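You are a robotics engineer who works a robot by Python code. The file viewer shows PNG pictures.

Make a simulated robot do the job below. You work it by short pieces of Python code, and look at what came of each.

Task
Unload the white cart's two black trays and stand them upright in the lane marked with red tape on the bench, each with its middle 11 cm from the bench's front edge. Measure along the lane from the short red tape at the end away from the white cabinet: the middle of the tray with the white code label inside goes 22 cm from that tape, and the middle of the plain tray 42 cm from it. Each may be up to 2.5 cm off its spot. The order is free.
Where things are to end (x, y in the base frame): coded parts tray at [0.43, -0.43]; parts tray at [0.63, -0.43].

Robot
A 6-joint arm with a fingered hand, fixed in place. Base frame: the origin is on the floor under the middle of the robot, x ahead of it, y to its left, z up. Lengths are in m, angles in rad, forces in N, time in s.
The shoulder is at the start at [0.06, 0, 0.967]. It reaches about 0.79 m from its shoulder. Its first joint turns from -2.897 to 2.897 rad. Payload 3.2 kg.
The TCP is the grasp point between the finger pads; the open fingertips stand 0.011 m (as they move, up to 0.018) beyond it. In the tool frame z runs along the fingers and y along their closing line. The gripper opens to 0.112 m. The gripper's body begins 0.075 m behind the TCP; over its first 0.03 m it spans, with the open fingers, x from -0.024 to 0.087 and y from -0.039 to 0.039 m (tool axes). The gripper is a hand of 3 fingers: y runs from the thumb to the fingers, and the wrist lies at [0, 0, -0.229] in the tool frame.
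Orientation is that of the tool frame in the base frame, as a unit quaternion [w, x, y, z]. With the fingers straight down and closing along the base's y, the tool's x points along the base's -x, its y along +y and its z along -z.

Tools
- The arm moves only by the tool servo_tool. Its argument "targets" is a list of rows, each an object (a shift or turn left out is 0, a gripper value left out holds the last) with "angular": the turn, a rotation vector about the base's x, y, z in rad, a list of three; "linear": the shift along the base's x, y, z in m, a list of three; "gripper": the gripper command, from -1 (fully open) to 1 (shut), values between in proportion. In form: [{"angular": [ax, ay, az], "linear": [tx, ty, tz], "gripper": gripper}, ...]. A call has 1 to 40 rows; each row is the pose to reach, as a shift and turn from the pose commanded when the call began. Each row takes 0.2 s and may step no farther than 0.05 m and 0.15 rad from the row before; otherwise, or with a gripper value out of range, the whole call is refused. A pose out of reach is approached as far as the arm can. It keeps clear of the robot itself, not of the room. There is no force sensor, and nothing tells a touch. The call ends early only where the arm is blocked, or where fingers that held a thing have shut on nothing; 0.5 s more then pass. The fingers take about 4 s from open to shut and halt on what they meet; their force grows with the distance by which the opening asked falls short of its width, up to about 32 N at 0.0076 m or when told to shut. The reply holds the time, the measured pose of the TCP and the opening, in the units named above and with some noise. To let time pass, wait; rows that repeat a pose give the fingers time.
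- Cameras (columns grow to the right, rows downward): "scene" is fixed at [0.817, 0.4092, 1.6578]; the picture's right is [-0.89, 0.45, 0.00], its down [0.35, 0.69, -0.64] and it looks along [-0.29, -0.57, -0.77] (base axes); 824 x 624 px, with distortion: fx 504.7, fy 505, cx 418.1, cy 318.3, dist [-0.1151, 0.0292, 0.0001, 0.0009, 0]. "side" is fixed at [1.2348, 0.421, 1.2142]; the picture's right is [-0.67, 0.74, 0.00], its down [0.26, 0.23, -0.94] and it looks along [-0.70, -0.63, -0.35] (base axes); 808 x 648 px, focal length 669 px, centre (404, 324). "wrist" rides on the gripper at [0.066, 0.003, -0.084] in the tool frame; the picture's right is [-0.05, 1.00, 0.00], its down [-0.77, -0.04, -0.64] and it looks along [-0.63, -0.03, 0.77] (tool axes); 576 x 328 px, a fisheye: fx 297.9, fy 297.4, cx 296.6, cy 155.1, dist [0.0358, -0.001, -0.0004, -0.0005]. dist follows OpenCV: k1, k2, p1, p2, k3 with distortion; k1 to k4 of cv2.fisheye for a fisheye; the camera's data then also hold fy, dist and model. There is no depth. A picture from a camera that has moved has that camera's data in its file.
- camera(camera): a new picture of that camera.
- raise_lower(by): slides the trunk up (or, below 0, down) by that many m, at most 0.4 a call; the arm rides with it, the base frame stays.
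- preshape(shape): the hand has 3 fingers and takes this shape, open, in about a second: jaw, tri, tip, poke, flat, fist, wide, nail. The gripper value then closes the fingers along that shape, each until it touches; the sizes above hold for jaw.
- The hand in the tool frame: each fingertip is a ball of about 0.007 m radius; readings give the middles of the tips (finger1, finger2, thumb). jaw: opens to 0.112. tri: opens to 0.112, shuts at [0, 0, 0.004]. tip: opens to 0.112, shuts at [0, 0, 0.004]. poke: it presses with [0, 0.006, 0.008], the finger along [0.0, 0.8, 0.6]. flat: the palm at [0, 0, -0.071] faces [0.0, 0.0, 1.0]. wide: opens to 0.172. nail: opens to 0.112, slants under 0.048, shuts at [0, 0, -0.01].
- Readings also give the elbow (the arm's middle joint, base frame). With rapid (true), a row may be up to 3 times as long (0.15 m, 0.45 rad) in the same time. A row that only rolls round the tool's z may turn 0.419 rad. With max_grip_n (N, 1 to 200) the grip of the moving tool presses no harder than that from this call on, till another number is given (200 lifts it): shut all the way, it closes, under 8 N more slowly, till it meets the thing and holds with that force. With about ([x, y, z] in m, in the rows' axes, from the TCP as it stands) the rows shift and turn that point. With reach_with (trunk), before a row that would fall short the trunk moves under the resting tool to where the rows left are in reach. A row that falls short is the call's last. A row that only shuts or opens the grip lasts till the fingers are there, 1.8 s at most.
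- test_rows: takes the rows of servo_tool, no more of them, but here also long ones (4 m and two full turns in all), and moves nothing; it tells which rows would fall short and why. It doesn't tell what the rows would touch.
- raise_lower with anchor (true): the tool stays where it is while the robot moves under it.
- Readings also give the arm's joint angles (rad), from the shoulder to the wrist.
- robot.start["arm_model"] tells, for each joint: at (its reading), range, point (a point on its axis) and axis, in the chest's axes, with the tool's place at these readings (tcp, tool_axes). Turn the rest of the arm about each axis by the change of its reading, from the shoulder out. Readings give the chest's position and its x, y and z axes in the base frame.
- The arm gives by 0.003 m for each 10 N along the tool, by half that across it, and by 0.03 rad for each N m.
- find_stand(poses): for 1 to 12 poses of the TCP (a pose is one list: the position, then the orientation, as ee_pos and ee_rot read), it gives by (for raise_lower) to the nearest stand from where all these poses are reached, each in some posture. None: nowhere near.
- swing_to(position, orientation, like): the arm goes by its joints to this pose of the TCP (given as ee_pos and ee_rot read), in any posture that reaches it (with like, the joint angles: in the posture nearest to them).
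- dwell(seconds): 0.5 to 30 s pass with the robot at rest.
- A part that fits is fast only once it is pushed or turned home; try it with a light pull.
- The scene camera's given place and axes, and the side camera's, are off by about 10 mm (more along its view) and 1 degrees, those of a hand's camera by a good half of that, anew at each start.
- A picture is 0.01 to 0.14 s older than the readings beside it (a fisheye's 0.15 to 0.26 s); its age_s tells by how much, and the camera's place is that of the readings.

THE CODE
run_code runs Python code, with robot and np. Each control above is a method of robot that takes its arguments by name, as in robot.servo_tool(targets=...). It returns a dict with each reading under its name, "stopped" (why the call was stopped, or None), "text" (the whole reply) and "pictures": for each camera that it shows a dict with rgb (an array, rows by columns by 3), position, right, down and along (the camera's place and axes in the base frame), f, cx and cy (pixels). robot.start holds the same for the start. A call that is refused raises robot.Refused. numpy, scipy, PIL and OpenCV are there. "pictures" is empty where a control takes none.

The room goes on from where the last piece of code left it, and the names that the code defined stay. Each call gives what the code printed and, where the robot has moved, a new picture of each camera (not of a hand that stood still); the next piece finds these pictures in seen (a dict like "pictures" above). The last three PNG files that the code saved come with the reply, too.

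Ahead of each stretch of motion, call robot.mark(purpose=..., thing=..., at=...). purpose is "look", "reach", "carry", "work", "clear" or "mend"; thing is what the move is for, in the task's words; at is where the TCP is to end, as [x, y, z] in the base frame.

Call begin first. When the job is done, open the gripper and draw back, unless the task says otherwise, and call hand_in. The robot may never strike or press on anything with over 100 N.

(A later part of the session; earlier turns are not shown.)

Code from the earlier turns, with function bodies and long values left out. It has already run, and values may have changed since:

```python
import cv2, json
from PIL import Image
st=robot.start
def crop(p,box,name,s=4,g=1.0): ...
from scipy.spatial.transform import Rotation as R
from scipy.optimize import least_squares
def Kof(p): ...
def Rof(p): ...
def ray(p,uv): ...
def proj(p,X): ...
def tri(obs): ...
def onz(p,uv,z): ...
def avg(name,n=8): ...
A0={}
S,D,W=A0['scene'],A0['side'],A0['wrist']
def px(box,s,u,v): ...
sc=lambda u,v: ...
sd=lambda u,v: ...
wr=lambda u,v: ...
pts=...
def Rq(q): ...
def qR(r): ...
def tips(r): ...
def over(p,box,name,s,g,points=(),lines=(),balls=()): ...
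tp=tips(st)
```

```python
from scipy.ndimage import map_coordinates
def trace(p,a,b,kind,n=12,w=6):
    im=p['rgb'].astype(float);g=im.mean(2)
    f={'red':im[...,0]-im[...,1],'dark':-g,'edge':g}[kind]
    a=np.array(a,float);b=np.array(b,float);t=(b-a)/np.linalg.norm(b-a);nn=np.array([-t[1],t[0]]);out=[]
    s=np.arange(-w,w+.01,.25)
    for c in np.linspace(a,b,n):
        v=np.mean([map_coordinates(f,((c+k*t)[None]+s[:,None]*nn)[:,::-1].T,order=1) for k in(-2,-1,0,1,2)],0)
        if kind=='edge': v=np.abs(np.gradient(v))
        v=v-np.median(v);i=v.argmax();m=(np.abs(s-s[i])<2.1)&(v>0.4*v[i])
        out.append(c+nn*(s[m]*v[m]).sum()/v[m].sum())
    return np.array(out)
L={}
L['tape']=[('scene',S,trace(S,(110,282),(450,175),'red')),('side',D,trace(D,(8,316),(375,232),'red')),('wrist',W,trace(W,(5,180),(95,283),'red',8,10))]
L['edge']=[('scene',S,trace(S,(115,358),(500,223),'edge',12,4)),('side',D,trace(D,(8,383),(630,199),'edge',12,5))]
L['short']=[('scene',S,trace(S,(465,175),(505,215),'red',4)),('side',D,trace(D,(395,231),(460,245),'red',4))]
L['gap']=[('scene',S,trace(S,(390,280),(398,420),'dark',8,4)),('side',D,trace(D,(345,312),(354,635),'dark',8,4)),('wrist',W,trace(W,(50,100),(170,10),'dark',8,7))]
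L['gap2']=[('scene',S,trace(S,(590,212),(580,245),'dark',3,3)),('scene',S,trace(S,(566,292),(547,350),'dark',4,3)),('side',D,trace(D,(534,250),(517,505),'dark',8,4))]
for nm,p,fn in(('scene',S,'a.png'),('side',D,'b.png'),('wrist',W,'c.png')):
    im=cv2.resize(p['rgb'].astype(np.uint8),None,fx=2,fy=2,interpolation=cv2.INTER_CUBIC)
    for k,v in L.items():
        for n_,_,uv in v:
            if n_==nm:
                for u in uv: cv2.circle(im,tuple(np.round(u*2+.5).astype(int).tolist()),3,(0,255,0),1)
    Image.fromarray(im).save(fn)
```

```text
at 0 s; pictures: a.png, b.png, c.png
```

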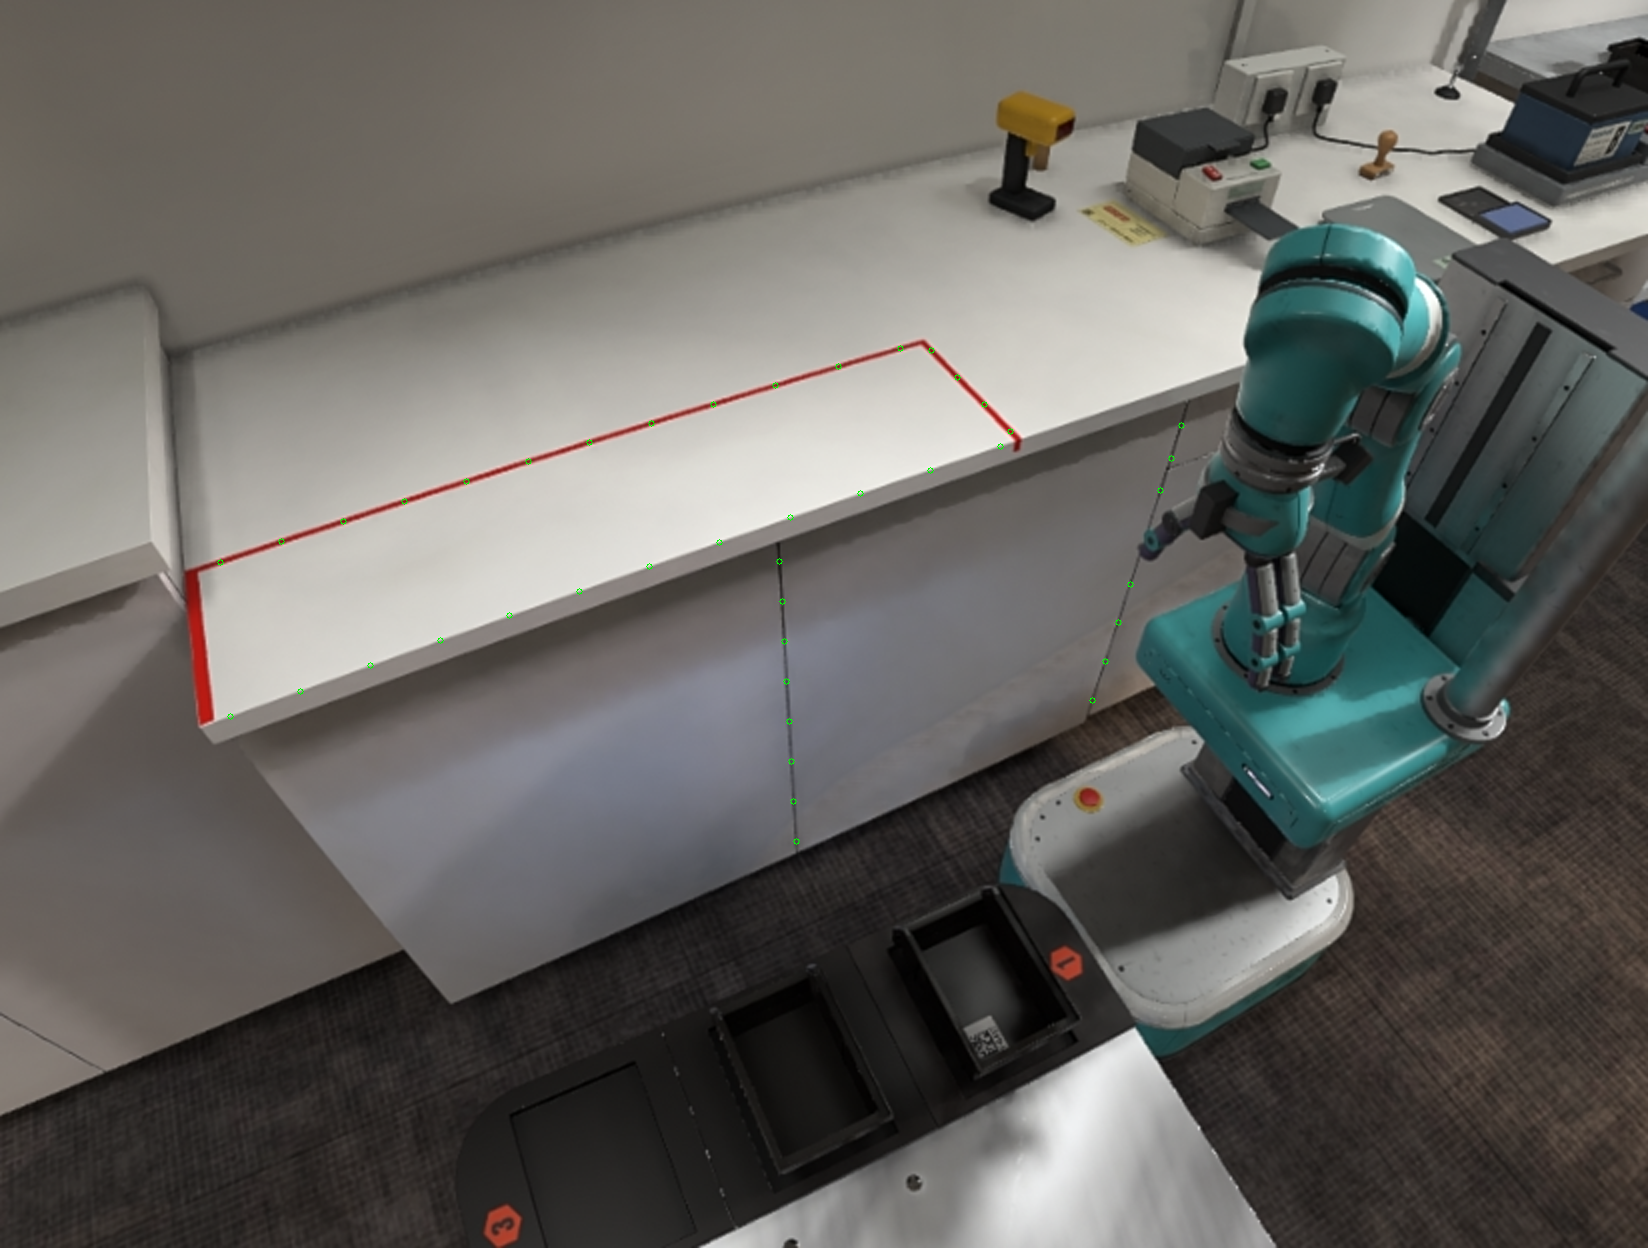

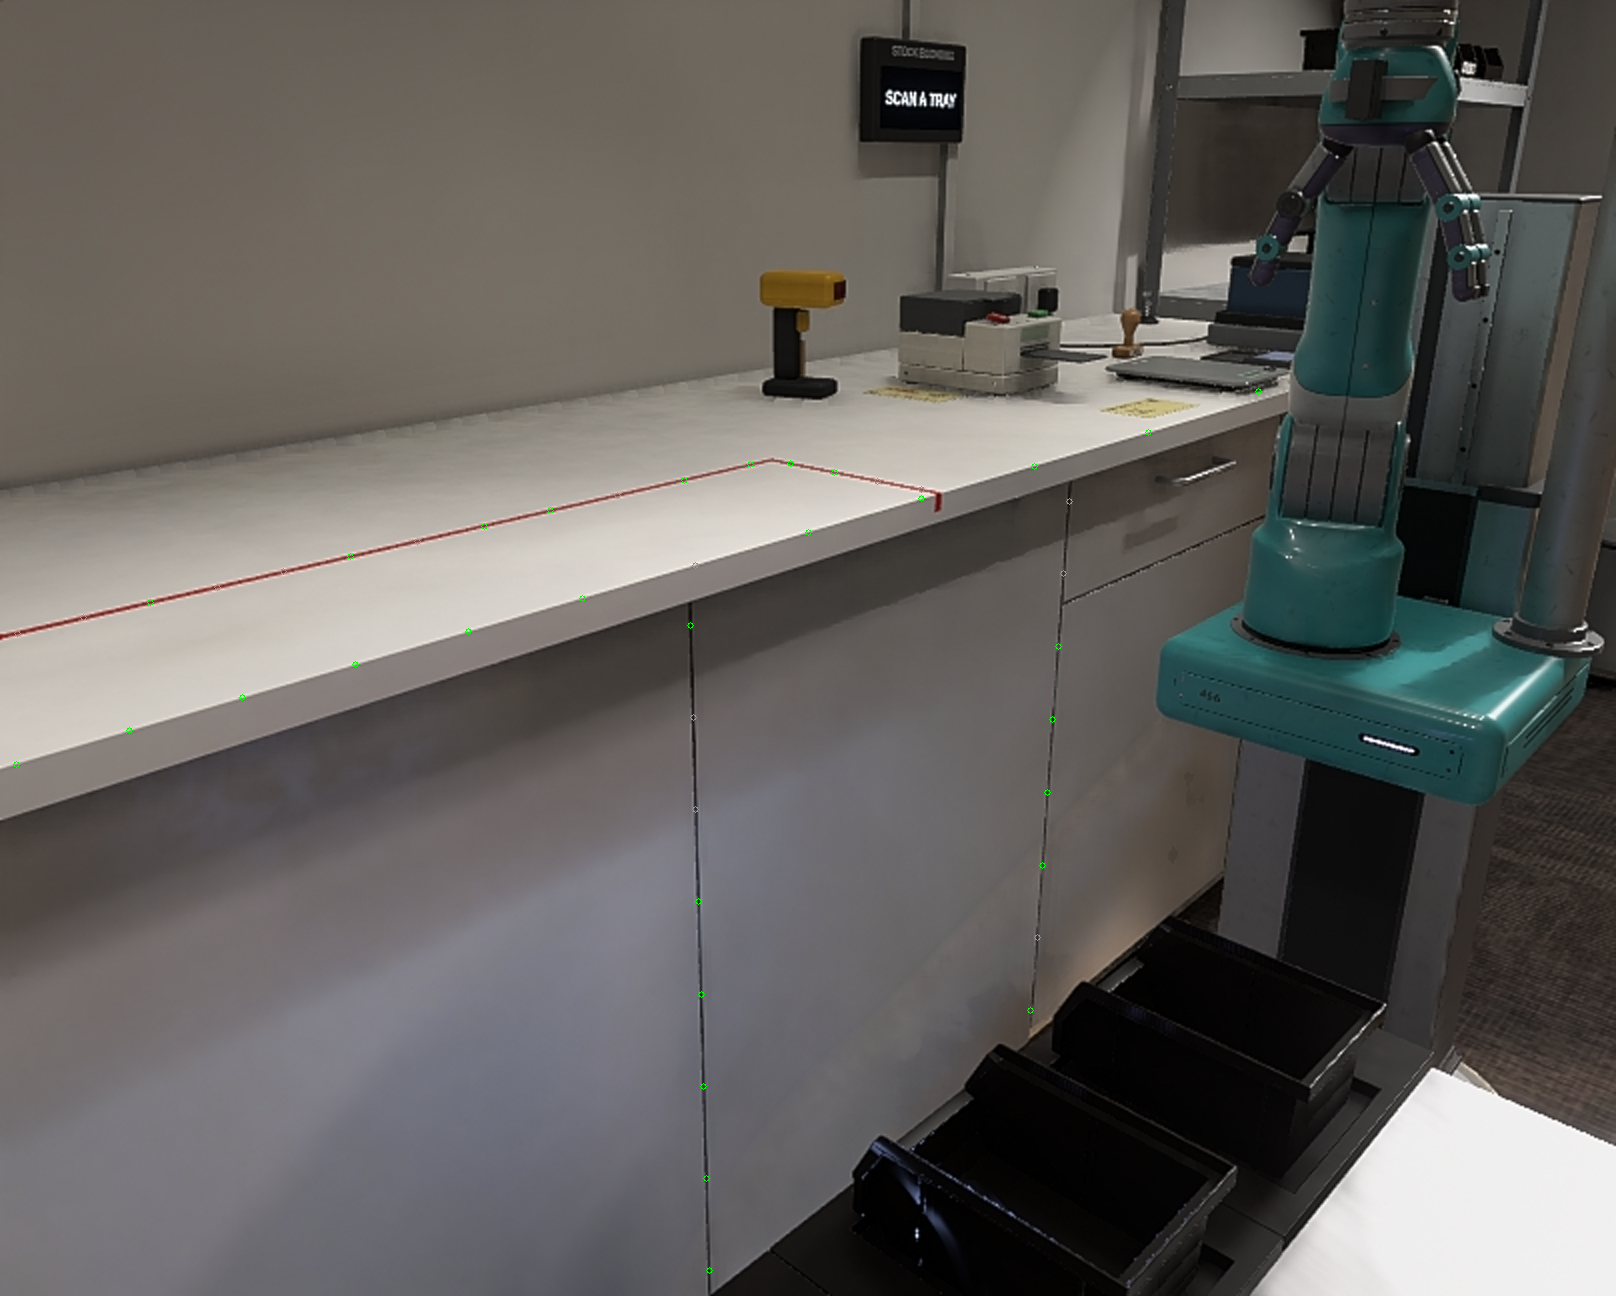

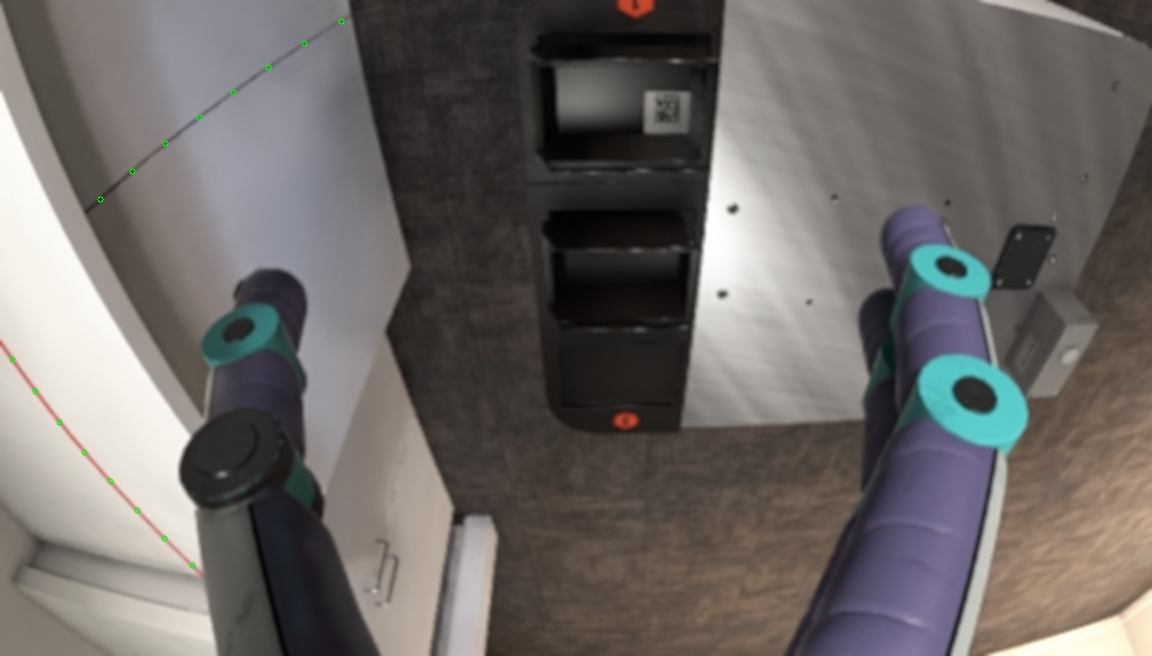

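```python
L['edge'][1]=('side',D,L['edge'][1][2][:-1])
def cor(p,d):
    q=dict(p);M=Rof(p);u,_,vt=np.linalg.svd(M);M=u@vt
    q['position']=p['position']+M.T@d[:3];M2=R.from_rotvec(d[3:]).as_matrix()@M
    q['right'],q['down'],q['along']=M2;return q
def nameof(p): return {'fisheye':'wrist','radial':'scene'}.get(p.get('model'),'side')
h2=lambda u,v:px((0,0),2,u,v)
known=[(S,tp[2],px((555,240),9,178,318),1),(S,tp[1],px((555,240),9,667,900),1),(S,tp[0],px((555,240),9,768,855),1.5),
 (D,tp[2],px((615,90),8,127,385),.7),(D,tp[1],px((615,90),8,933,443),.7),
 (W,tp[2],px((90,80),3,139,212),1.5),(W,tp[0],px((90,80),3,1103,120),1.5),(W,tp[1],px((90,80),3,1066,240),2)]
free={k:v for k,v in pts.items() if not k.startswith('T') and not k.startswith('tape')}
free['doorcorner']=[(S,h2(451,1003)),(W,h2(411,266))]
free['gapbottom']=[(S,h2(797,851)),(W,h2(352,15))]
free['drawer']=[(S,px((550,190),6,205,266)),(D,h2(1061,603))]
free['redbtn']=[(S,h2(1212,172)),(D,h2(997,317))]
free['grnbtn']=[(S,h2(1260,163)),(D,h2(1038,312))]
free['stamp']=[(S,h2(1388,139)),(D,h2(1131,317))]
free['plate_corner']=[(S,sc(1187,470)),(D,sd(1226,377))]
trayobs=[]
for k,v in pts.items():
    if k.startswith('T'):
        i=int(k[1])-1;sx=-1 if 'xlo' in k else 1;sy=1 if 'rear' in k else -1
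        for p,uv in v: trayobs.append((i,sx,sy,p,uv,0.7 if p is D else (1 if (p is S and sy>0) else 2)))
def traypt(T,i,sx,sy):
    x,y,a=T[3*i:3*i+3];z,w,l=T[6:9]
    return np.array([x,y,z])+R.from_rotvec([0,0,a]).apply([sx*w/2,sy*l/2,0])
CI={'scene':0,'side':6,'wrist':12}
def res(v):
    out=[];C=lambda p:cor(p,v[CI[nameof(p)]:CI[nameof(p)]+6])
    sig=np.array([.006,.006,.01,.012,.012,.012]);out+=list(v[:18]/np.r_[sig,sig,sig*.55])
    zb,ye,yt,xs,yaw,gx,gy,gx2=v[18:26];T=v[26:35];Z=R.from_rotvec([0,0,yaw])
    for p,X,uv,s in known: out+=list((proj(C(p),X)[0]-uv)/s)
    ld={'tape':([0,yt,zb],[1,0,0]),'edge':([0,ye,zb],[1,0,0]),'short':([xs,0,zb],[0,1,0]),'gap':([gx,gy,0],[0,0,1]),'gap2':([gx2,gy,0],[0,0,1])}
    for k,vv in LR.items():
        a,d=Z.apply(ld[k][0]),Z.apply(ld[k][1])
        for p,rc in vv:
            c=C(p);n=np.cross(a-c['position'],d);n/=np.linalg.norm(n);out+=list((rc@Rof(c))@n*p['f']/0.6)
    for p,uv in pts['tape_front']: out+=list(proj(C(p),Z.apply([xs,ye,zb]))[0]-uv)
    for i,sx,sy,p,uv,s in trayobs: out+=list((proj(C(p),traypt(T,i,sx,sy))[0]-uv)/s)
    for j,(k,o) in enumerate(free.items()):
        for p,uv in o: out+=list(proj(C(p),v[35+3*j:38+3*j])[0]-uv)
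    return np.array(out)
def fit():
    global LR,V,sol
    LR={k:[(p,np.array([Rof(p)@ray(p,u) for u in uv])) for _,p,uv in vv] for k,vv in L.items()}
    v0=np.r_[np.zeros(18),.91,-.32,-.54,.21,0,.55,-.36,0,.527,.15,0,.725,.145,0,.72,.108,.148,np.concatenate([tri(o)[0] for o in free.values()])]
    sol=least_squares(res,v0,loss='soft_l1',x_scale=0.01);V=sol.x
    sdv=np.sqrt(np.diag(np.linalg.inv(sol.jac.T@sol.jac)))
    np.set_printoptions(precision=4,suppress=True,linewidth=150)
    print('rms',np.sqrt(np.mean(sol.fun**2)),'max',abs(sol.fun).max());print(V[:18].reshape(3,6));print('bench',V[18:26],sdv[18:26]);print('trays',V[26:35],sdv[26:35])
    for j,k in enumerate(free): print(k,V[35+3*j:38+3*j])
fit()
def C(p): return cor(p,V[CI[nameof(p)]:CI[nameof(p)]+6])
print(sol.fun[18:34])
```

```text
rms 0.4421434115523092 max 2.480307683340129
[[-0.0013 -0.0043  0.0058 -0.0048 -0.0019  0.0007]
 [ 0.003  -0.0067 -0.006   0.001  -0.0031  0.0035]
 [ 0.0038 -0.0003  0.0021  0.0021  0.0024  0.0053]]
bench [ 0.9173 -0.316  -0.536   0.2151 -0.      0.5017 -0.3614 -0.1045] [0.0022 0.0045 0.006  0.0036 0.0051 0.0025 0.0045 0.0054]
trays [ 0.5219  0.1497 -0.0325  0.7191  0.1433 -0.0168  0.7265  0.1096  0.1492] [0.002  0.0013 0.0076 0.0025 0.0018 0.0067 0.003  0.0011 0.0012]
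plate_corner [0.3963 0.2435 0.6462]
bolt [0.6646 0.2659 0.6463]
hex1 [0.4254 0.1568 0.6628]
hex3 [1.0141 0.1381 0.6612]
doorcorner [ 1.1111 -0.3609  0.0914]
gapbottom [ 0.5022 -0.3561  0.1017]
drawer [-0.1073 -0.3628  0.7167]
redbtn [-0.2953 -0.6018  1.0185]
grnbtn [-0.3834 -0.595   1.019 ]
stamp [-0.7349 -0.6434  0.9801]
[ 0.2531 -0.2137 -0.528   0.184  -0.0381 -0.0706  0.2192 -0.4577  0.195   0.0079  0.273   0.3838  0.1477 -0.5381 -0.8025  0.0099]
at 0 s; pictures: none, as the robot has not moved
```

```python
Sc,Dc,Wc=C(S),C(D),C(W);T=V[26:35].copy()
def tframe(i): return np.array([T[3*i],T[3*i+1],T[6]]),R.from_rotvec([0,0,T[3*i+2]])
def onplane(p,uv,o,Rr,ax,val):
    a=Rr.inv().apply(p['position']-o);d=Rr.inv().apply(ray(p,uv));return a+d*(val-a[ax])/d[ax]
o1,R1=tframe(0);o2,R2=tframe(1)
a9=lambda u,v:px((610,470),9,u,v);b9=lambda u,v:px((530,540),9,u,v);c7=lambda u,v:px((415,480),7,u,v)
print('rim top corner',onplane(Dc,a9(405,668),o1,R1,0,.055))
print('lip bottom corner',onplane(Dc,a9(398,737),o1,R1,0,.055))
print('lip bottom mid',onplane(Dc,a9(80,578),o1,R1,0,.055))
for xx in(.044,.047,.05): print('bottom corner',onplane(Dc,a9(275,1072),o1,R1,0,xx),'wall corner up',onplane(Dc,a9(338,720),o1,R1,0,xx))
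print('ledge/lip',onplane(Dc,b9(730,428),o2,R2,0,-.053))
zl=onplane(Dc,b9(730,428),o2,R2,0,-.053)[2]
print('rim corner',onplane(Dc,b9(793,388),o2,R2,2,0))
print('ledge inner corner',onplane(Dc,b9(668,443),o2,R2,2,zl))
for xx in(-.043,-.046): print('floor edge',onplane(Dc,b9(200,632),o2,R2,0,xx))
for nm,uv in dict(top=(180,620),nose=(82,750),nosebot=(86,878)).items(): print(nm,onplane(Dc,c7(*uv),o2,R2,0,.055))
print('front bottom',onplane(Dc,c7(195,985),o2,R2,0,.047))
print('pocket corner',onplane(Dc,c7(78,940),o2,R2,2,-.0645),onplane(Dc,b9(785,820),o2,R2,2,-.0645),onplane(Dc,a9(728,670),o1,R1,2,-.0645),onplane(Dc,a9(338,1140),o1,R1,2,-.0645))
# finger links in the tool frame
oe,Re=np.array(st['ee_pos']),Rq(st['ee_rot']);b8=lambda u,v:px((615,90),8,u,v);b6=lambda u,v:px((600,0),6,u,v)
for nm,uv,x in(('f dip',b8(917,311),-.019),('f pip',b8(874,111),-.02),('f mcp',b6(655,430),-.01),('t dip',b8(147,271),-.009),('t pip',b8(240,97),-.013),('t mcp',b6(420,425),0)): print(nm,onplane(Dc,uv,oe,Re,0,x))
for a,b in(((415,265),(500,360)),((465,95),(527,183)),((358,200),(437,352))):
    X,e=tri([(Sc,px((555,240),9,*a)),(Dc,b6(*b))]);print('box',Re.inv().apply(X-oe),e)
```

```text
rim top corner [0.055  0.0754 0.0007]
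lip bottom corner [ 0.055   0.0759 -0.0096]
lip bottom mid [ 0.055   0.0326 -0.0086]
bottom corner [ 0.044   0.0634 -0.0774] wall corner up [ 0.044   0.0643 -0.0199]
bottom corner [ 0.047   0.0645 -0.0748] wall corner up [ 0.047   0.0654 -0.0175]
bottom corner [ 0.05    0.0656 -0.0722] wall corner up [ 0.05    0.0665 -0.0152]
ledge/lip [-0.053   0.0693 -0.0081]
rim corner [-0.055   0.0751  0.    ]
ledge inner corner [-0.0458  0.0651 -0.0081]
floor edge [-0.043   0.01   -0.0697]
floor edge [-0.046   0.0085 -0.0727]
top [ 0.055  -0.0745  0.0003]
nose [ 0.055  -0.0937 -0.0362]
nosebot [ 0.055  -0.0923 -0.061 ]
front bottom [ 0.047  -0.0757 -0.0776]
pocket corner [ 0.0631 -0.0869 -0.0645] [-0.0594  0.0799 -0.0645] [-0.062   0.0794 -0.0645] [ 0.0648  0.08   -0.0645]
f dip [-0.019   0.0595 -0.0137]
f pip [-0.02    0.0497 -0.0402]
f mcp [-0.01    0.0247 -0.0742]
t dip [-0.009  -0.058  -0.0138]
t pip [-0.013  -0.0447 -0.0399]
t mcp [ 0.     -0.0242 -0.0755]
box [-0.0418  0.0058 -0.086 ] [array([-0.1, -0.1]), array([0.1, 0. ])]
box [-0.0437  0.0061 -0.1164] [array([0.5, 0.4]), array([-0.6, -0.2])]
box [-0.0421 -0.0061 -0.0876] [array([-0., -0.]), array([0.1, 0. ])]
at 0 s; pictures: none, as the robot has not moved
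```

```python
AM=st['arm_model']
def fk(q):
    Rr=R.identity();t=np.zeros(3);pp=[]
    for i in range(7):
        a=np.array(AM['axis'][i]);p=np.array(AM['point'][i]);pp.append(Rr.apply(p)+t)
        if not a.any(): continue
        r=R.from_rotvec(a/np.linalg.norm(a)*(q[i]-AM['at'][i]))
        t=t+Rr.apply(p-r.apply(p));Rr=Rr*r
    return Rr.apply(AM['tcp'])+t,Rr*R.from_matrix(np.array(AM['tool_axes']).T),np.array(pp)
def ik(p,Rt,q0,zc):
    def f(q):
        a,b,_=fk(q);return np.r_[a+[-.001,0,zc]-p,0.3*(b*Rt.inv()).as_rotvec(),1e-4*(q-q0)]
    s=least_squares(f,q0);return s.x,np.linalg.norm(s.fun[:6])
def Rg(tilt,yaw=0,out=0):
    t=np.radians(tilt);x=[np.cos(t),0,np.sin(t)];z=[np.sin(t),0,-np.cos(t)]
    return R.from_rotvec([0,0,yaw])*R.from_matrix(np.array([x,[0,-1,0],z]).T)*R.from_rotvec([np.radians(out),0,0])
def gv(w): return float(np.clip(1-2*w/0.112,-1,1))
def timed(path,v=0.04,w=0.13,ramp=0.25,nmin=3):
    # path: s in [0,1] -> (pos, rot); eased sampling by path cost
    ss=np.linspace(0,1,301);ps=[path(s) for s in ss]
    c=np.r_[0,np.cumsum([max(np.linalg.norm(b[0]-a[0])/v,(b[1]*a[1].inv()).magnitude()/w,1e-9) for a,b in zip(ps,ps[1:])])]
    n=max(nmin,int(np.ceil(c[-1]/(1-ramp))));u=(np.arange(n)+.5)/n
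    vel=np.minimum(1,np.minimum(u,1-u)/ramp);e=np.cumsum(vel)/vel.sum()
    return [path(s) for s in np.interp(e*c[-1],c,ss)]
def rows_of(poses,cur,grips=None):
    out=[]
    for i,(p,r) in enumerate(poses):
        d={'linear':(p-cur[0]).tolist(),'angular':(r*cur[1].inv()).as_rotvec().tolist()}
        if grips is not None: d['gripper']=float(grips[i])
        out.append(d)
    return out
def bez(P,s):
    P=np.array(P,float)
    while len(P)>1: P=P[:-1]*(1-s)+P[1:]*s
    return P[0]
cur=(np.array(st['ee_pos']),Rq(st['ee_rot']))
t1=25;y1=T[2]
G1=o1+R1.apply([-0.002,0.065,-0.023]);RG1=Rg(t1,y1)
pre1=G1-RG1.apply([0,0,0.065])
def path1(s):
    return bez([cur[0],[0.45,0.21,0.92],pre1],s),R.from_rotvec([0,0,y1*s])*R.from_rotvec([0,-np.radians(t1)*s,0])*R.from_rotvec([0,0,np.pi*(1-s)])*Rg(0)
poses=timed(path1,w=0.14,ramp=0.15);print(len(poses),G1,pre1)
q=np.array(st['joint angles'])
for i,(p,r) in enumerate(poses):
    q,e=ik(p,r,q,.967)
    if i%3==0 or i==len(poses)-1: print(p,q.round(2),round(e,4))
print(robot.test_rows(targets=rows_of(poses,cur))['text'])
Pl1=np.array([0.433,-0.354,0.969])
for p in(G1,G1+[0,0,.1],[.46,0,1.0],Pl1+[0,0,.05],Pl1):
    q,e=ik(np.array(p),Rg(t1),q,.967);print(p,q.round(2),round(e,4))
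G2=o2+R2.apply([-0.002,0.065,-0.023]);Pl2=Pl1+[.2,0,0]
for t in(38,40,42):
    for p,zc,yw in((G2,.89,T[5]),(Pl2,1.107,0),(Pl2+[0,0,.03],1.107,0)):
        q2,e=ik(p,Rg(t,yw),q,zc);print(t,p,q2.round(2),round(e,4),np.linalg.norm(p-Rg(t,yw).apply([0,0,.229])-[.059,0,zc]).round(4))
    print(robot.find_stand(poses=[list(G2)+qR(Rg(t,T[5]))])['text'],robot.find_stand(poses=[list(Pl2)+qR(Rg(t))])['text'])
```

```text
27 [0.522  0.2148 0.7035] [0.4946 0.2157 0.7625]
[0.3895 0.1194 1.1526] [-0.35  0.35 -0.    0.76 -1.21  2.77 -2.42] 0.0
[0.3992 0.1335 1.1152] [-0.38  0.28  0.    1.02 -0.83  2.27 -1.74] 0.0
[0.4145 0.1541 1.0568] [-0.43  0.26  0.    1.29 -0.61  1.82 -1.02] 0.0
[0.4293 0.1717 1.0011] [-0.47  0.28  0.    1.48 -0.51  1.49 -0.41] 0.0
[0.4435 0.1863 0.948 ] [-0.51  0.34  0.    1.6  -0.45  1.2   0.18] 0.0
[0.4572 0.1981 0.8976] [-0.53  0.42  0.    1.69 -0.44  0.95  0.76] 0.0
[0.4702 0.2069 0.8498] [-0.55  0.52  0.    1.75 -0.49  0.73  1.36] 0.0
[0.4827 0.2127 0.8046] [-0.57  0.62  0.    1.78 -0.62  0.54  2.02] 0.0
[0.4927 0.2154 0.7693] [-0.57  0.72  0.    1.78 -0.83  0.42  2.64] 0.0
[0.4946 0.2157 0.7625] [-0.57  0.74  0.    1.78 -0.88  0.4   2.78] 0.0
would fall short: row 26, 27 (row 26: joint 6 at its end (1 is at the shoulder); short by 0.001 m and 0.611 rad; another posture of the arm reaches the last pose; with reach_with the robot looks for a place from which the rows are in reach)
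fingertips at the last pose, as now bent (base frame): [[0.503, 0.152, 0.761], [0.485, 0.153, 0.753], [0.497, 0.277, 0.758]]
[0.522  0.2148 0.7035] [-0.53  0.94  0.    1.65 -0.99  0.32  2.87] 0.0
[0.522  0.2148 0.8035] [-0.53  0.7   0.    1.66 -0.64  0.53  2.39] 0.0
[0.46, 0, 1.0] [-0.    0.04  0.    1.86 -0.25  0.93  1.32] 0.0
[ 0.433 -0.354  1.019] [ 0.91  0.57  0.    1.02 -0.09  1.53  0.16] 0.0
[ 0.433 -0.354  0.969] [0.91 0.57 0.   1.22 0.02 1.31 0.17] 0.0
38 [0.7182 0.2084 0.7035] [-0.39  1.4   0.    0.39 -0.59  0.89  1.92] 0.0 0.5595
38 [ 0.633 -0.354  0.969] [0.69 1.36 0.   0.28 0.16 1.18 0.4 ] 0.0 0.5609
38 [ 0.633 -0.354  0.999] [ 0.68  1.33 -0.    0.24  0.11  1.26  0.42] 0.0024 0.564
by: None by: None
40 [0.7182 0.2084 0.7035] [-0.39  1.33  0.    0.56 -0.63  0.75  2.06] 0.0 0.5538
40 [ 0.633 -0.354  0.969] [0.69 1.26 0.   0.52 0.29 1.02 0.35] 0.0 0.5558
40 [ 0.633 -0.354  0.999] [0.69 1.25 0.   0.43 0.22 1.12 0.38] 0.0 0.5586
by: None by: None
42 [0.7182 0.2084 0.7035] [-0.39  1.29  0.    0.67 -0.69  0.65  2.18] 0.0 0.5484
42 [ 0.633 -0.354  0.969] [0.7  1.22 0.   0.63 0.39 0.94 0.29] 0.0 0.5508
42 [ 0.633 -0.354  0.999] [0.7  1.19 0.   0.57 0.33 1.02 0.33] 0.0 0.5534
by: None by: None
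at 0 s; pictures: scene, wrist, side
```

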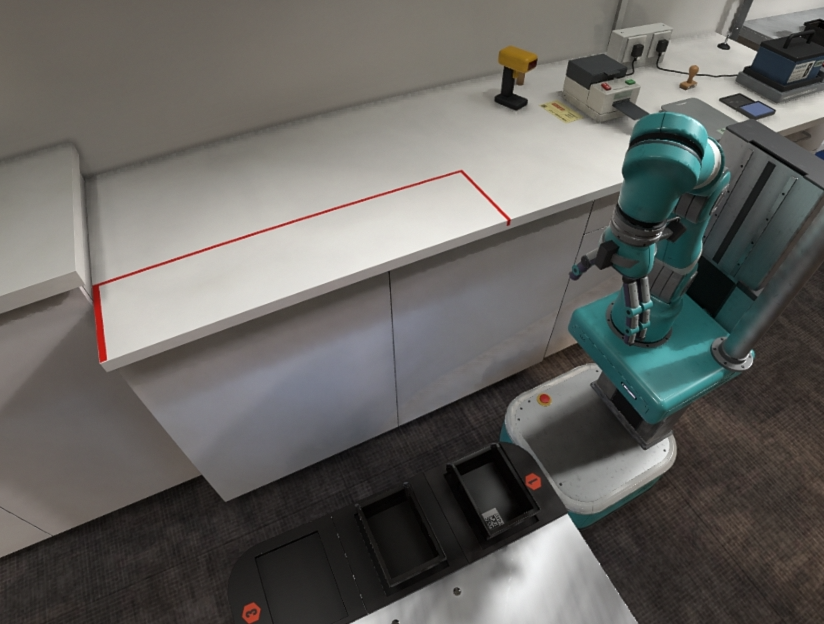

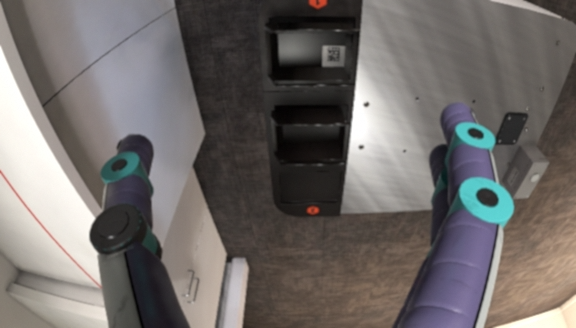

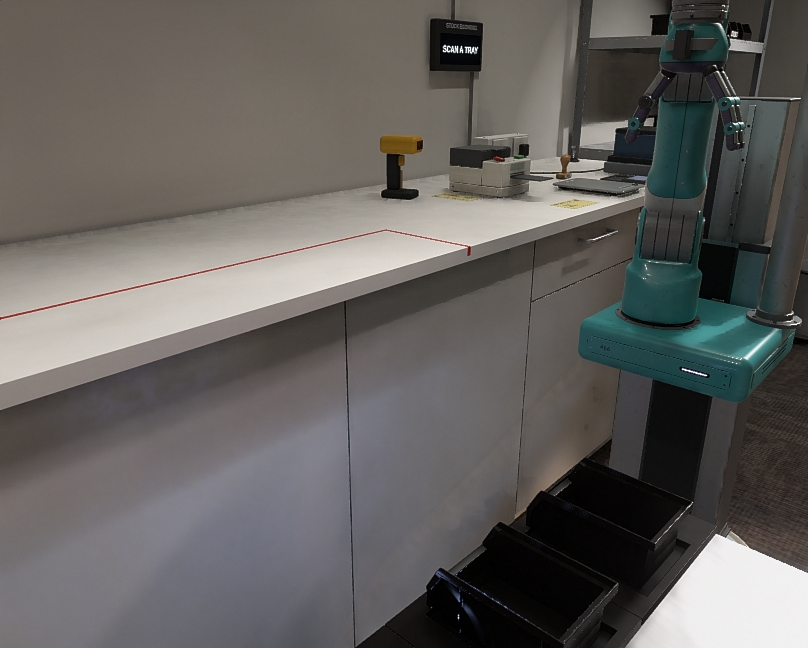

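```python
def rows_of(poses,cur,grips=None):
    out=[];last=np.zeros(3)
    for i,(p,r) in enumerate(poses):
        a=(r*cur[1].inv()).as_rotvec();n=np.linalg.norm(a)
        if n>1:
            b=a*(n-2*np.pi)/n
            if np.linalg.norm(b-last)<np.linalg.norm(a-last): a=b
        last=a
        d={'linear':(p-cur[0]).tolist(),'angular':a.tolist()}
        if grips is not None: d['gripper']=float(grips[i])
        out.append(d)
    return out
print(robot.test_rows(targets=rows_of(poses,cur))['text'])
for t in(42,44,46,48,50,55,60):
    print(t,robot.find_stand(poses=[list(G2)+qR(Rg(t,T[5]))])['text'],robot.find_stand(poses=[list(Pl2)+qR(Rg(t))])['text'])
base=poses[2:20:3]
for t in(38,40,42,44,46):
    for nm,p,yw in(('pick',G2+[0,0,.967-.88],T[5]),('place',Pl2+[0,0,-.14],0),('preplace',Pl2+[0,0,-.11],0)):
        r=robot.test_rows(targets=rows_of(base+[(np.array([.55,.1,.9]),Rg(25)),(p-[.05,0,0],Rg(t,yw)),(p,Rg(t,yw))],cur))
        print(t,nm,r['text'].split('\n')[0])
```

```text
every row is in reach
fingertips at the last pose, as now bent (base frame): [[0.503, 0.152, 0.761], [0.485, 0.153, 0.753], [0.497, 0.277, 0.758]]
42 by: None by: None
44 by: None by: None
46 by: None by: None
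48 by: -0.1 by: None
50 by: -0.1 by: None
55 by: -0.1 by: 0.1
60 by: -0.1 by: 0.1
38 pick every row is in reach
38 place every row is in reach
38 preplace every row is in reach
40 pick every row is in reach
40 place every row is in reach
40 preplace every row is in reach
42 pick every row is in reach
42 place every row is in reach
42 preplace every row is in reach
44 pick every row is in reach
44 place every row is in reach
44 preplace every row is in reach
46 pick every row is in reach
46 place every row is in reach
46 preplace every row is in reach
at 0 s; pictures: scene, wrist, side
```

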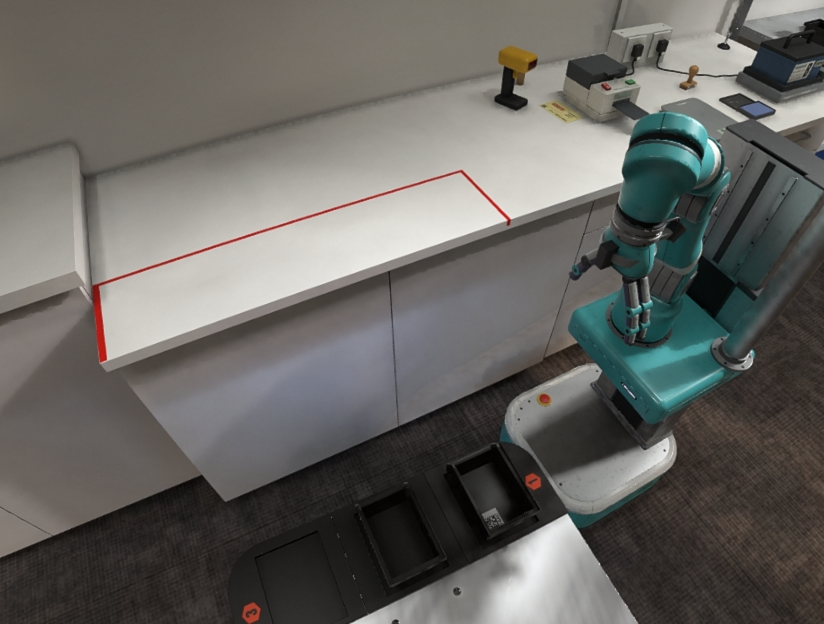

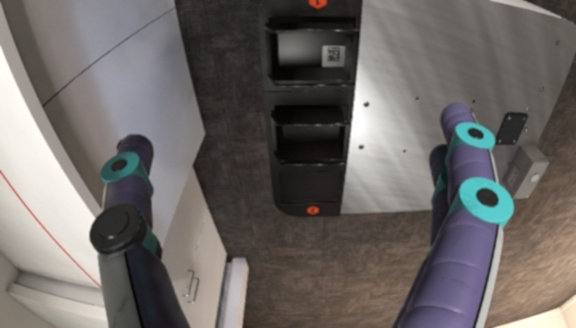

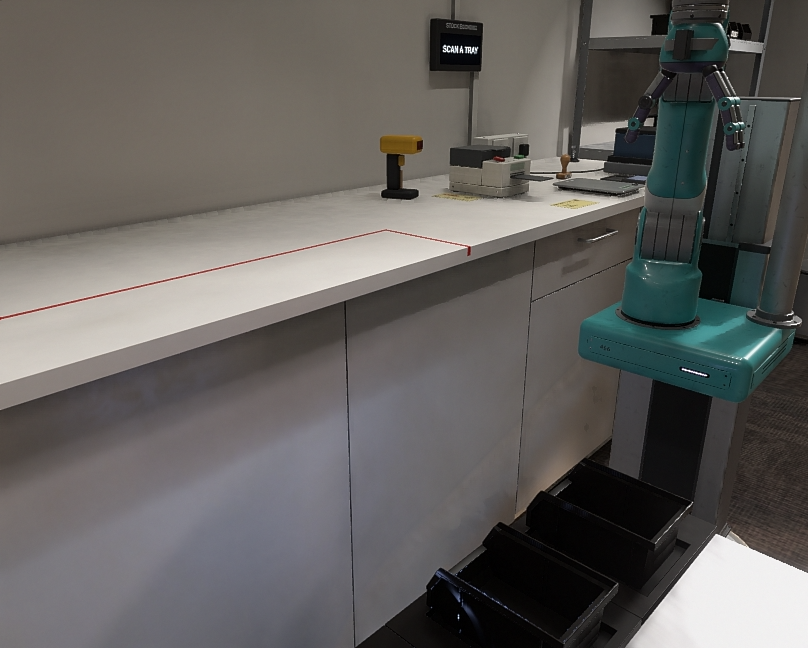

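```python
t1=18
G1=o1+R1.apply([-0.001,0.065,-0.023]);RG1=Rg(t1,y1)
pre1=G1-RG1.apply([0,0,0.068])
poses=timed(path1,w=0.14,ramp=0.15)
n=len(poses);gr=np.interp(np.arange(1,n+1),[0,4,n-3],[-1,-1,gv(0.042)])
rows=rows_of(poses,cur,gr)
tr=robot.test_rows(targets=rows)['text'];print(tr)
assert tr.startswith('every row')
robot.mark(purpose='reach',thing='coded parts tray',at=G1.tolist())
r=robot.servo_tool(targets=rows);cur=poses[-1];print(r['text']);print(cur[0],qR(cur[1]))
r1=r
```

```text
every row is in reach
fingertips at the last pose, as now bent (base frame): [[0.51, 0.152, 0.766], [0.491, 0.152, 0.76], [0.504, 0.277, 0.764]]
t: 5.9
ee_pos: [0.5022, 0.2168, 0.768]
ee_rot: [0.003, 0.988, -0.015, 0.157]
width: 0.0421
shape: jaw
fingertips: [[0.0099, 0.0267, 0.0039], [-0.0103, 0.0269, 0.0043], [0.0001, -0.0292, 0.0034]]
joint angles: [-0.531, 0.77, 0.0, 1.642, -0.51, 0.567, 2.292]
elbow: [0.2563, 0.1163, 1.1545]
joints allow a turn about the tool's z of: [0.698, -5.236]
trunk travel left (down, up): [-0.45, 0.14]
chest position: [-0.001, 0.0001, 0.967]
chest axes: [[1.0, 0.0, 0.0], [0.0, 1.0, -0.0001], [0.0, 0.0001, 1.0]]
[0.502  0.2154 0.7682] [np.float64(0.002545388342637755), np.float64(0.9875575845132396), np.float64(-0.016070949503765322), np.float64(0.1564137553113804)]
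at 6 s; pictures: scene, wrist, side
```

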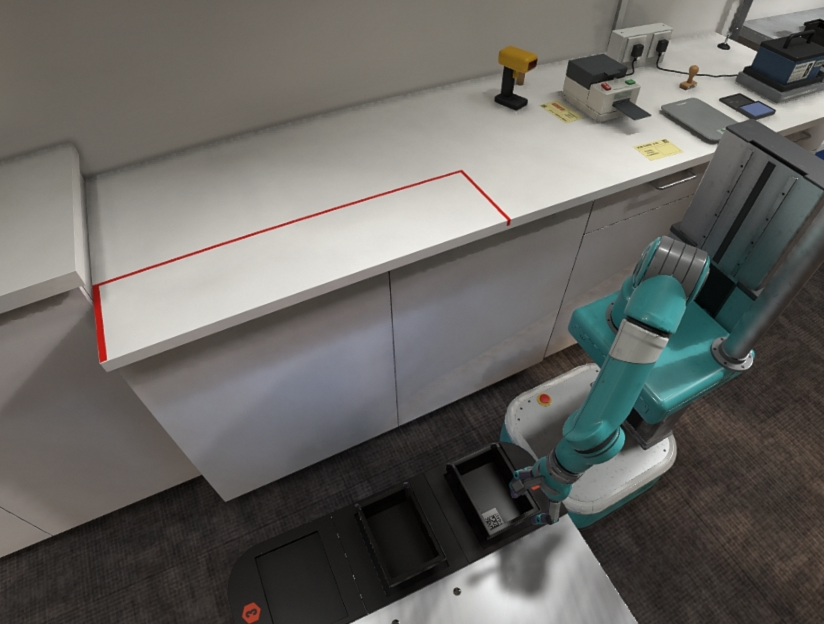

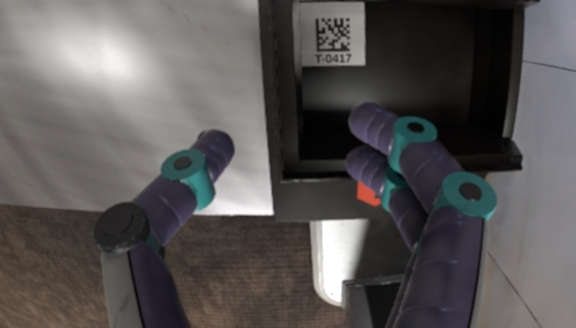

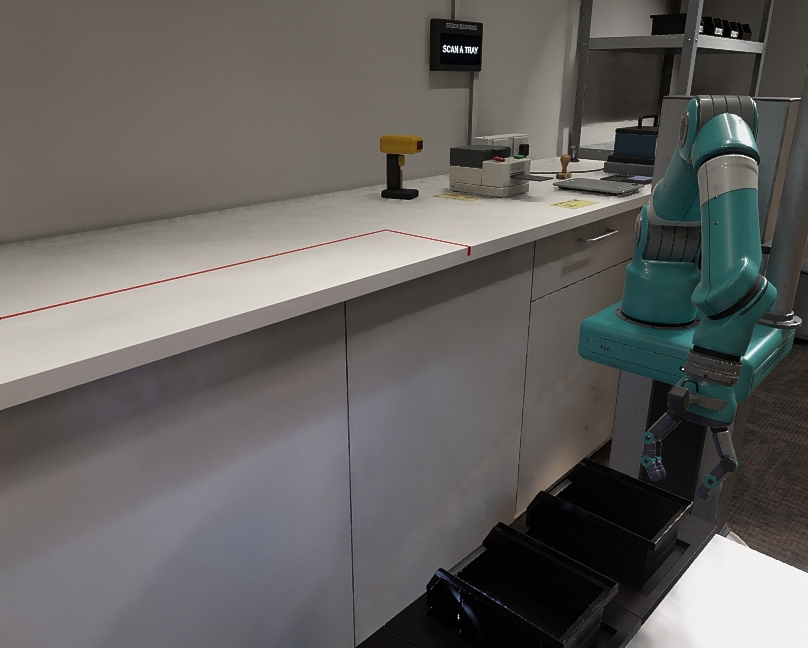

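```python
def traylines(o,Rr):
    Ls=[]
    def pl(P):
        P=o+Rr.apply(np.array(P,float))
        for a,b in zip(P,P[1:]): Ls.append((a,b))
    pl([[-.055,-.0745,0],[-.055,.075,0],[.055,.075,0],[.055,-.0745,0]])
    pl([[-.046,-.0745,-.008],[-.046,.064,-.008],[.046,.064,-.008],[.046,-.0745,-.008]])
    for s in(-1,1): pl([[s*.055,-.0745,0],[s*.055,-.093,-.036],[s*.055,-.093,-.061]])
    pl([[-.047,.0645,-.075],[.047,.0645,-.075],[.047,-.076,-.075]])
    return Ls
A1={n:avg(n,3)[0] for n in('scene','side','wrist')}
over(C(A1['wrist']),(180,0,560,230),'a.png',4,.5,lines=traylines(o1,R1),balls=tips(r1))
over(C(A1['side']),(560,410,750,600),'b.png',6,.5,lines=traylines(o1,R1),balls=tips(r1))
over(C(A1['scene']),(440,430,580,550),'c.png',8,.5,lines=traylines(o1,R1),balls=tips(r1))
```

```text
at 6 s; pictures: a.png, b.png, c.png
```

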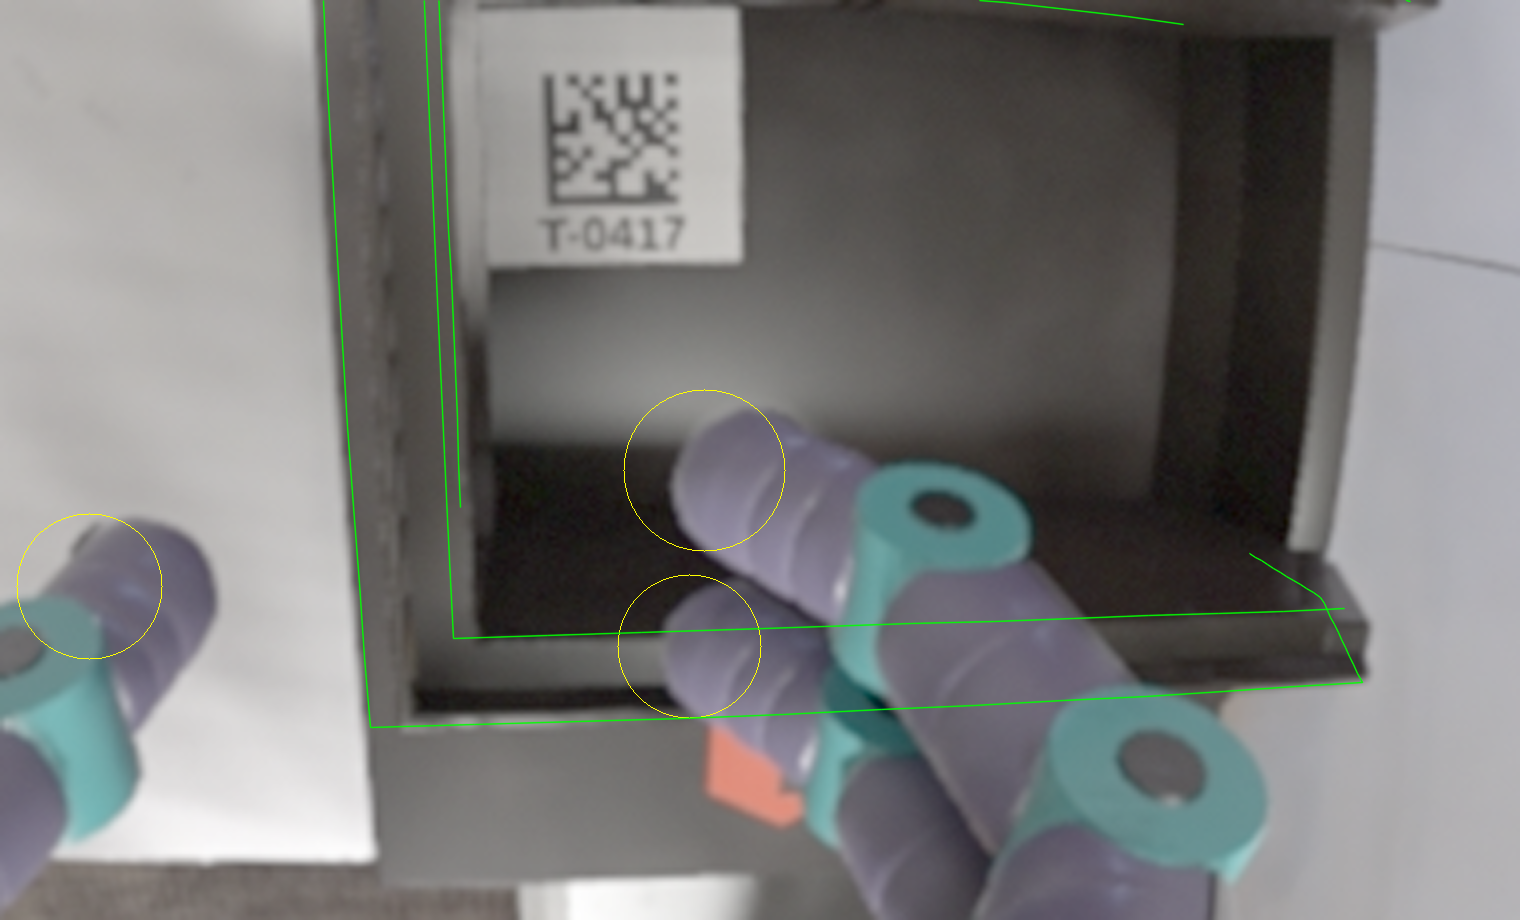

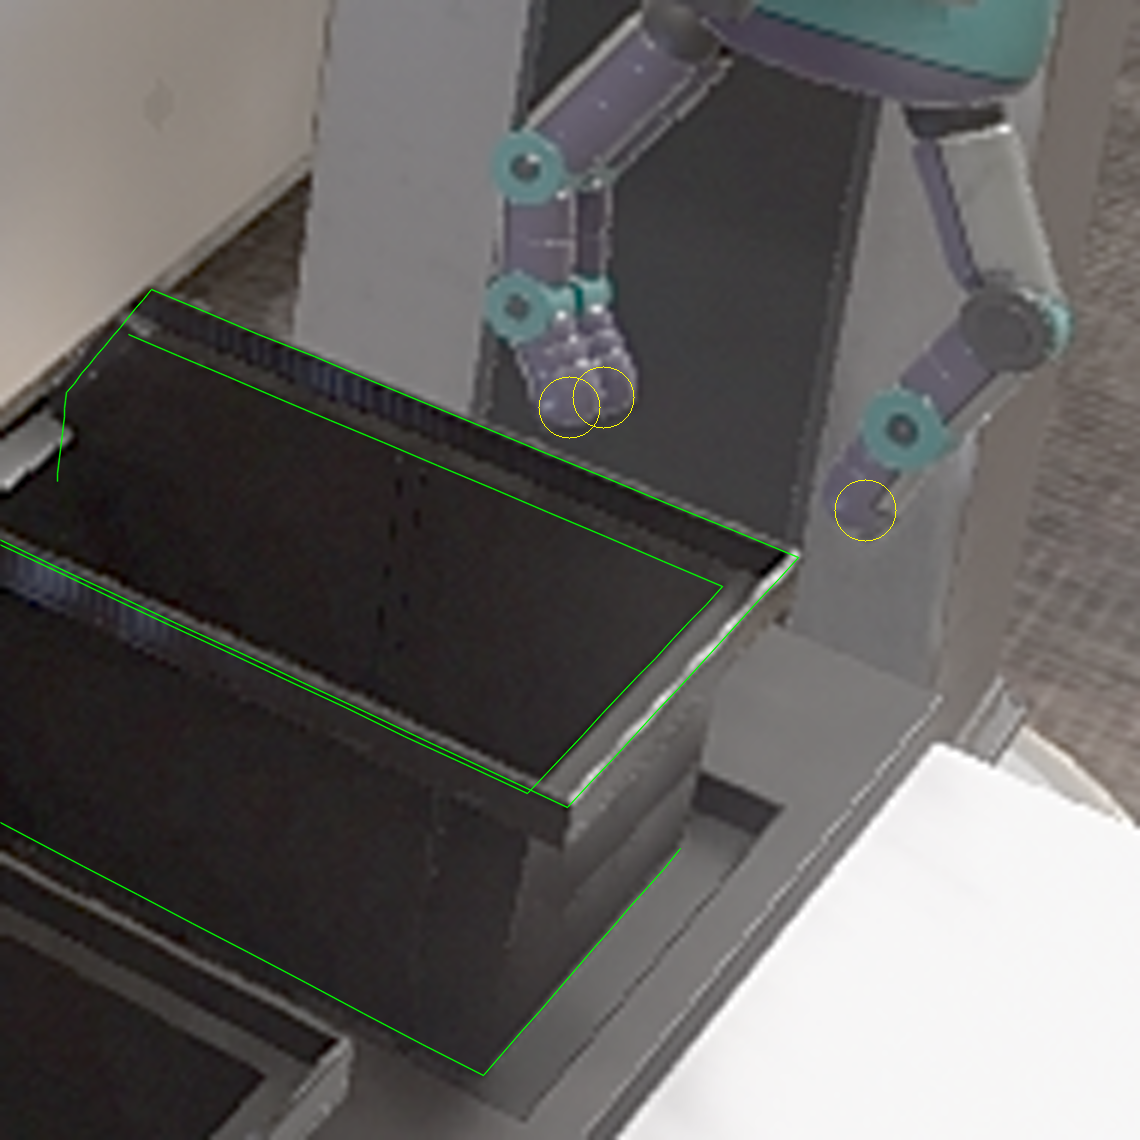

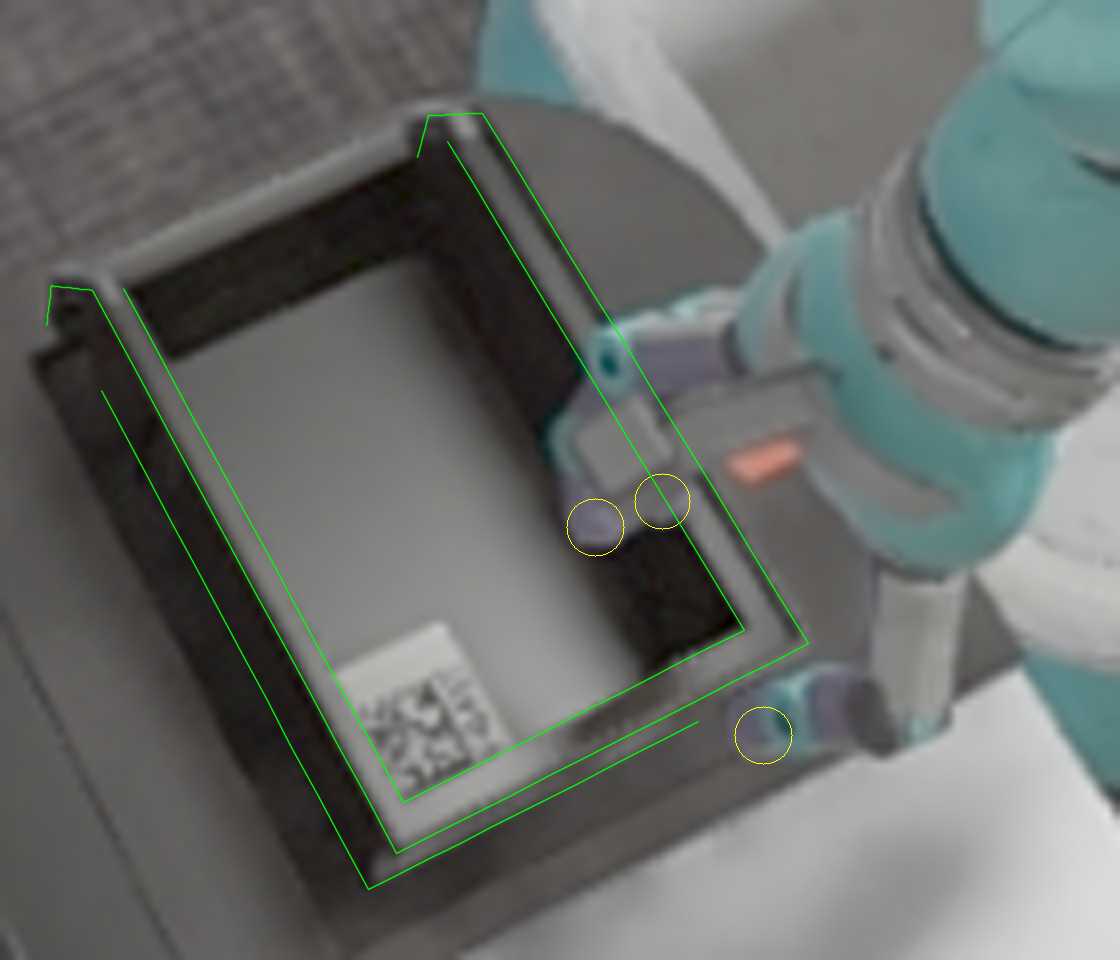

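```python
for rr,p in((st,W),(r1,A1['wrist'])): print(Rq(rr['ee_rot']).inv().apply(p['position']-np.array(rr['ee_pos'])))
def line(a,b):
    d=(b[1]*a[1].inv()).as_rotvec()
    return lambda s:(a[0]+(b[0]-a[0])*s,R.from_rotvec(d*s)*a[1])
def go(poses,grips=None,**kw):
    global cur
    r=robot.servo_tool(targets=rows_of(poses,cur,grips),**kw);cur=poses[-1]
    print(r['text']);print('aim',cur[0],np.array(qR(cur[1])));return r
G1c=G1+[0,-0.002,0]
poses=timed(line(cur,(G1c,RG1)),v=0.018)
g0=gv(0.042)
r2=go(poses+[poses[-1]]*2,[g0]*len(poses)+[g0,1.0])
A2={n:avg(n,3)[0] for n in('scene','side','wrist')}
over(C(A2['wrist']),(100,0,576,328),'a.png',3,.5,lines=traylines(o1,R1),balls=tips(r2))
over(C(A2['side']),(520,430,750,610),'b.png',6,.5,lines=traylines(o1,R1),balls=tips(r2))
```

```text
[ 0.0672  0.0019 -0.084 ]
[ 0.0658  0.0056 -0.0833]
t: 9.9
ee_pos: [0.5214, 0.213, 0.7034]
ee_rot: [0.008, 0.987, -0.016, 0.157]
width: 0.0044
shape: jaw
fingertips: [[0.0093, 0.0043, 0.003], [-0.01, 0.0046, 0.003], [-0.0008, -0.0074, 0.0015]]
joint angles: [-0.508, 0.963, 0.0, 1.531, -0.553, 0.48, 2.363]
elbow: [0.289, 0.1303, 1.109]
joints allow a turn about the tool's z of: [0.698, -5.411]
trunk travel left (down, up): [-0.45, 0.14]
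chest position: [-0.0012, 0.0001, 0.967]
chest axes: [[1.0, -0.0001, 0.0002], [0.0001, 1.0, -0.0001], [-0.0002, 0.0001, 1.0]]
aim [0.523  0.2127 0.7035] [ 0.0025  0.9876 -0.0161  0.1564]
at 10 s; pictures: scene, wrist, side, a.png, b.png
```

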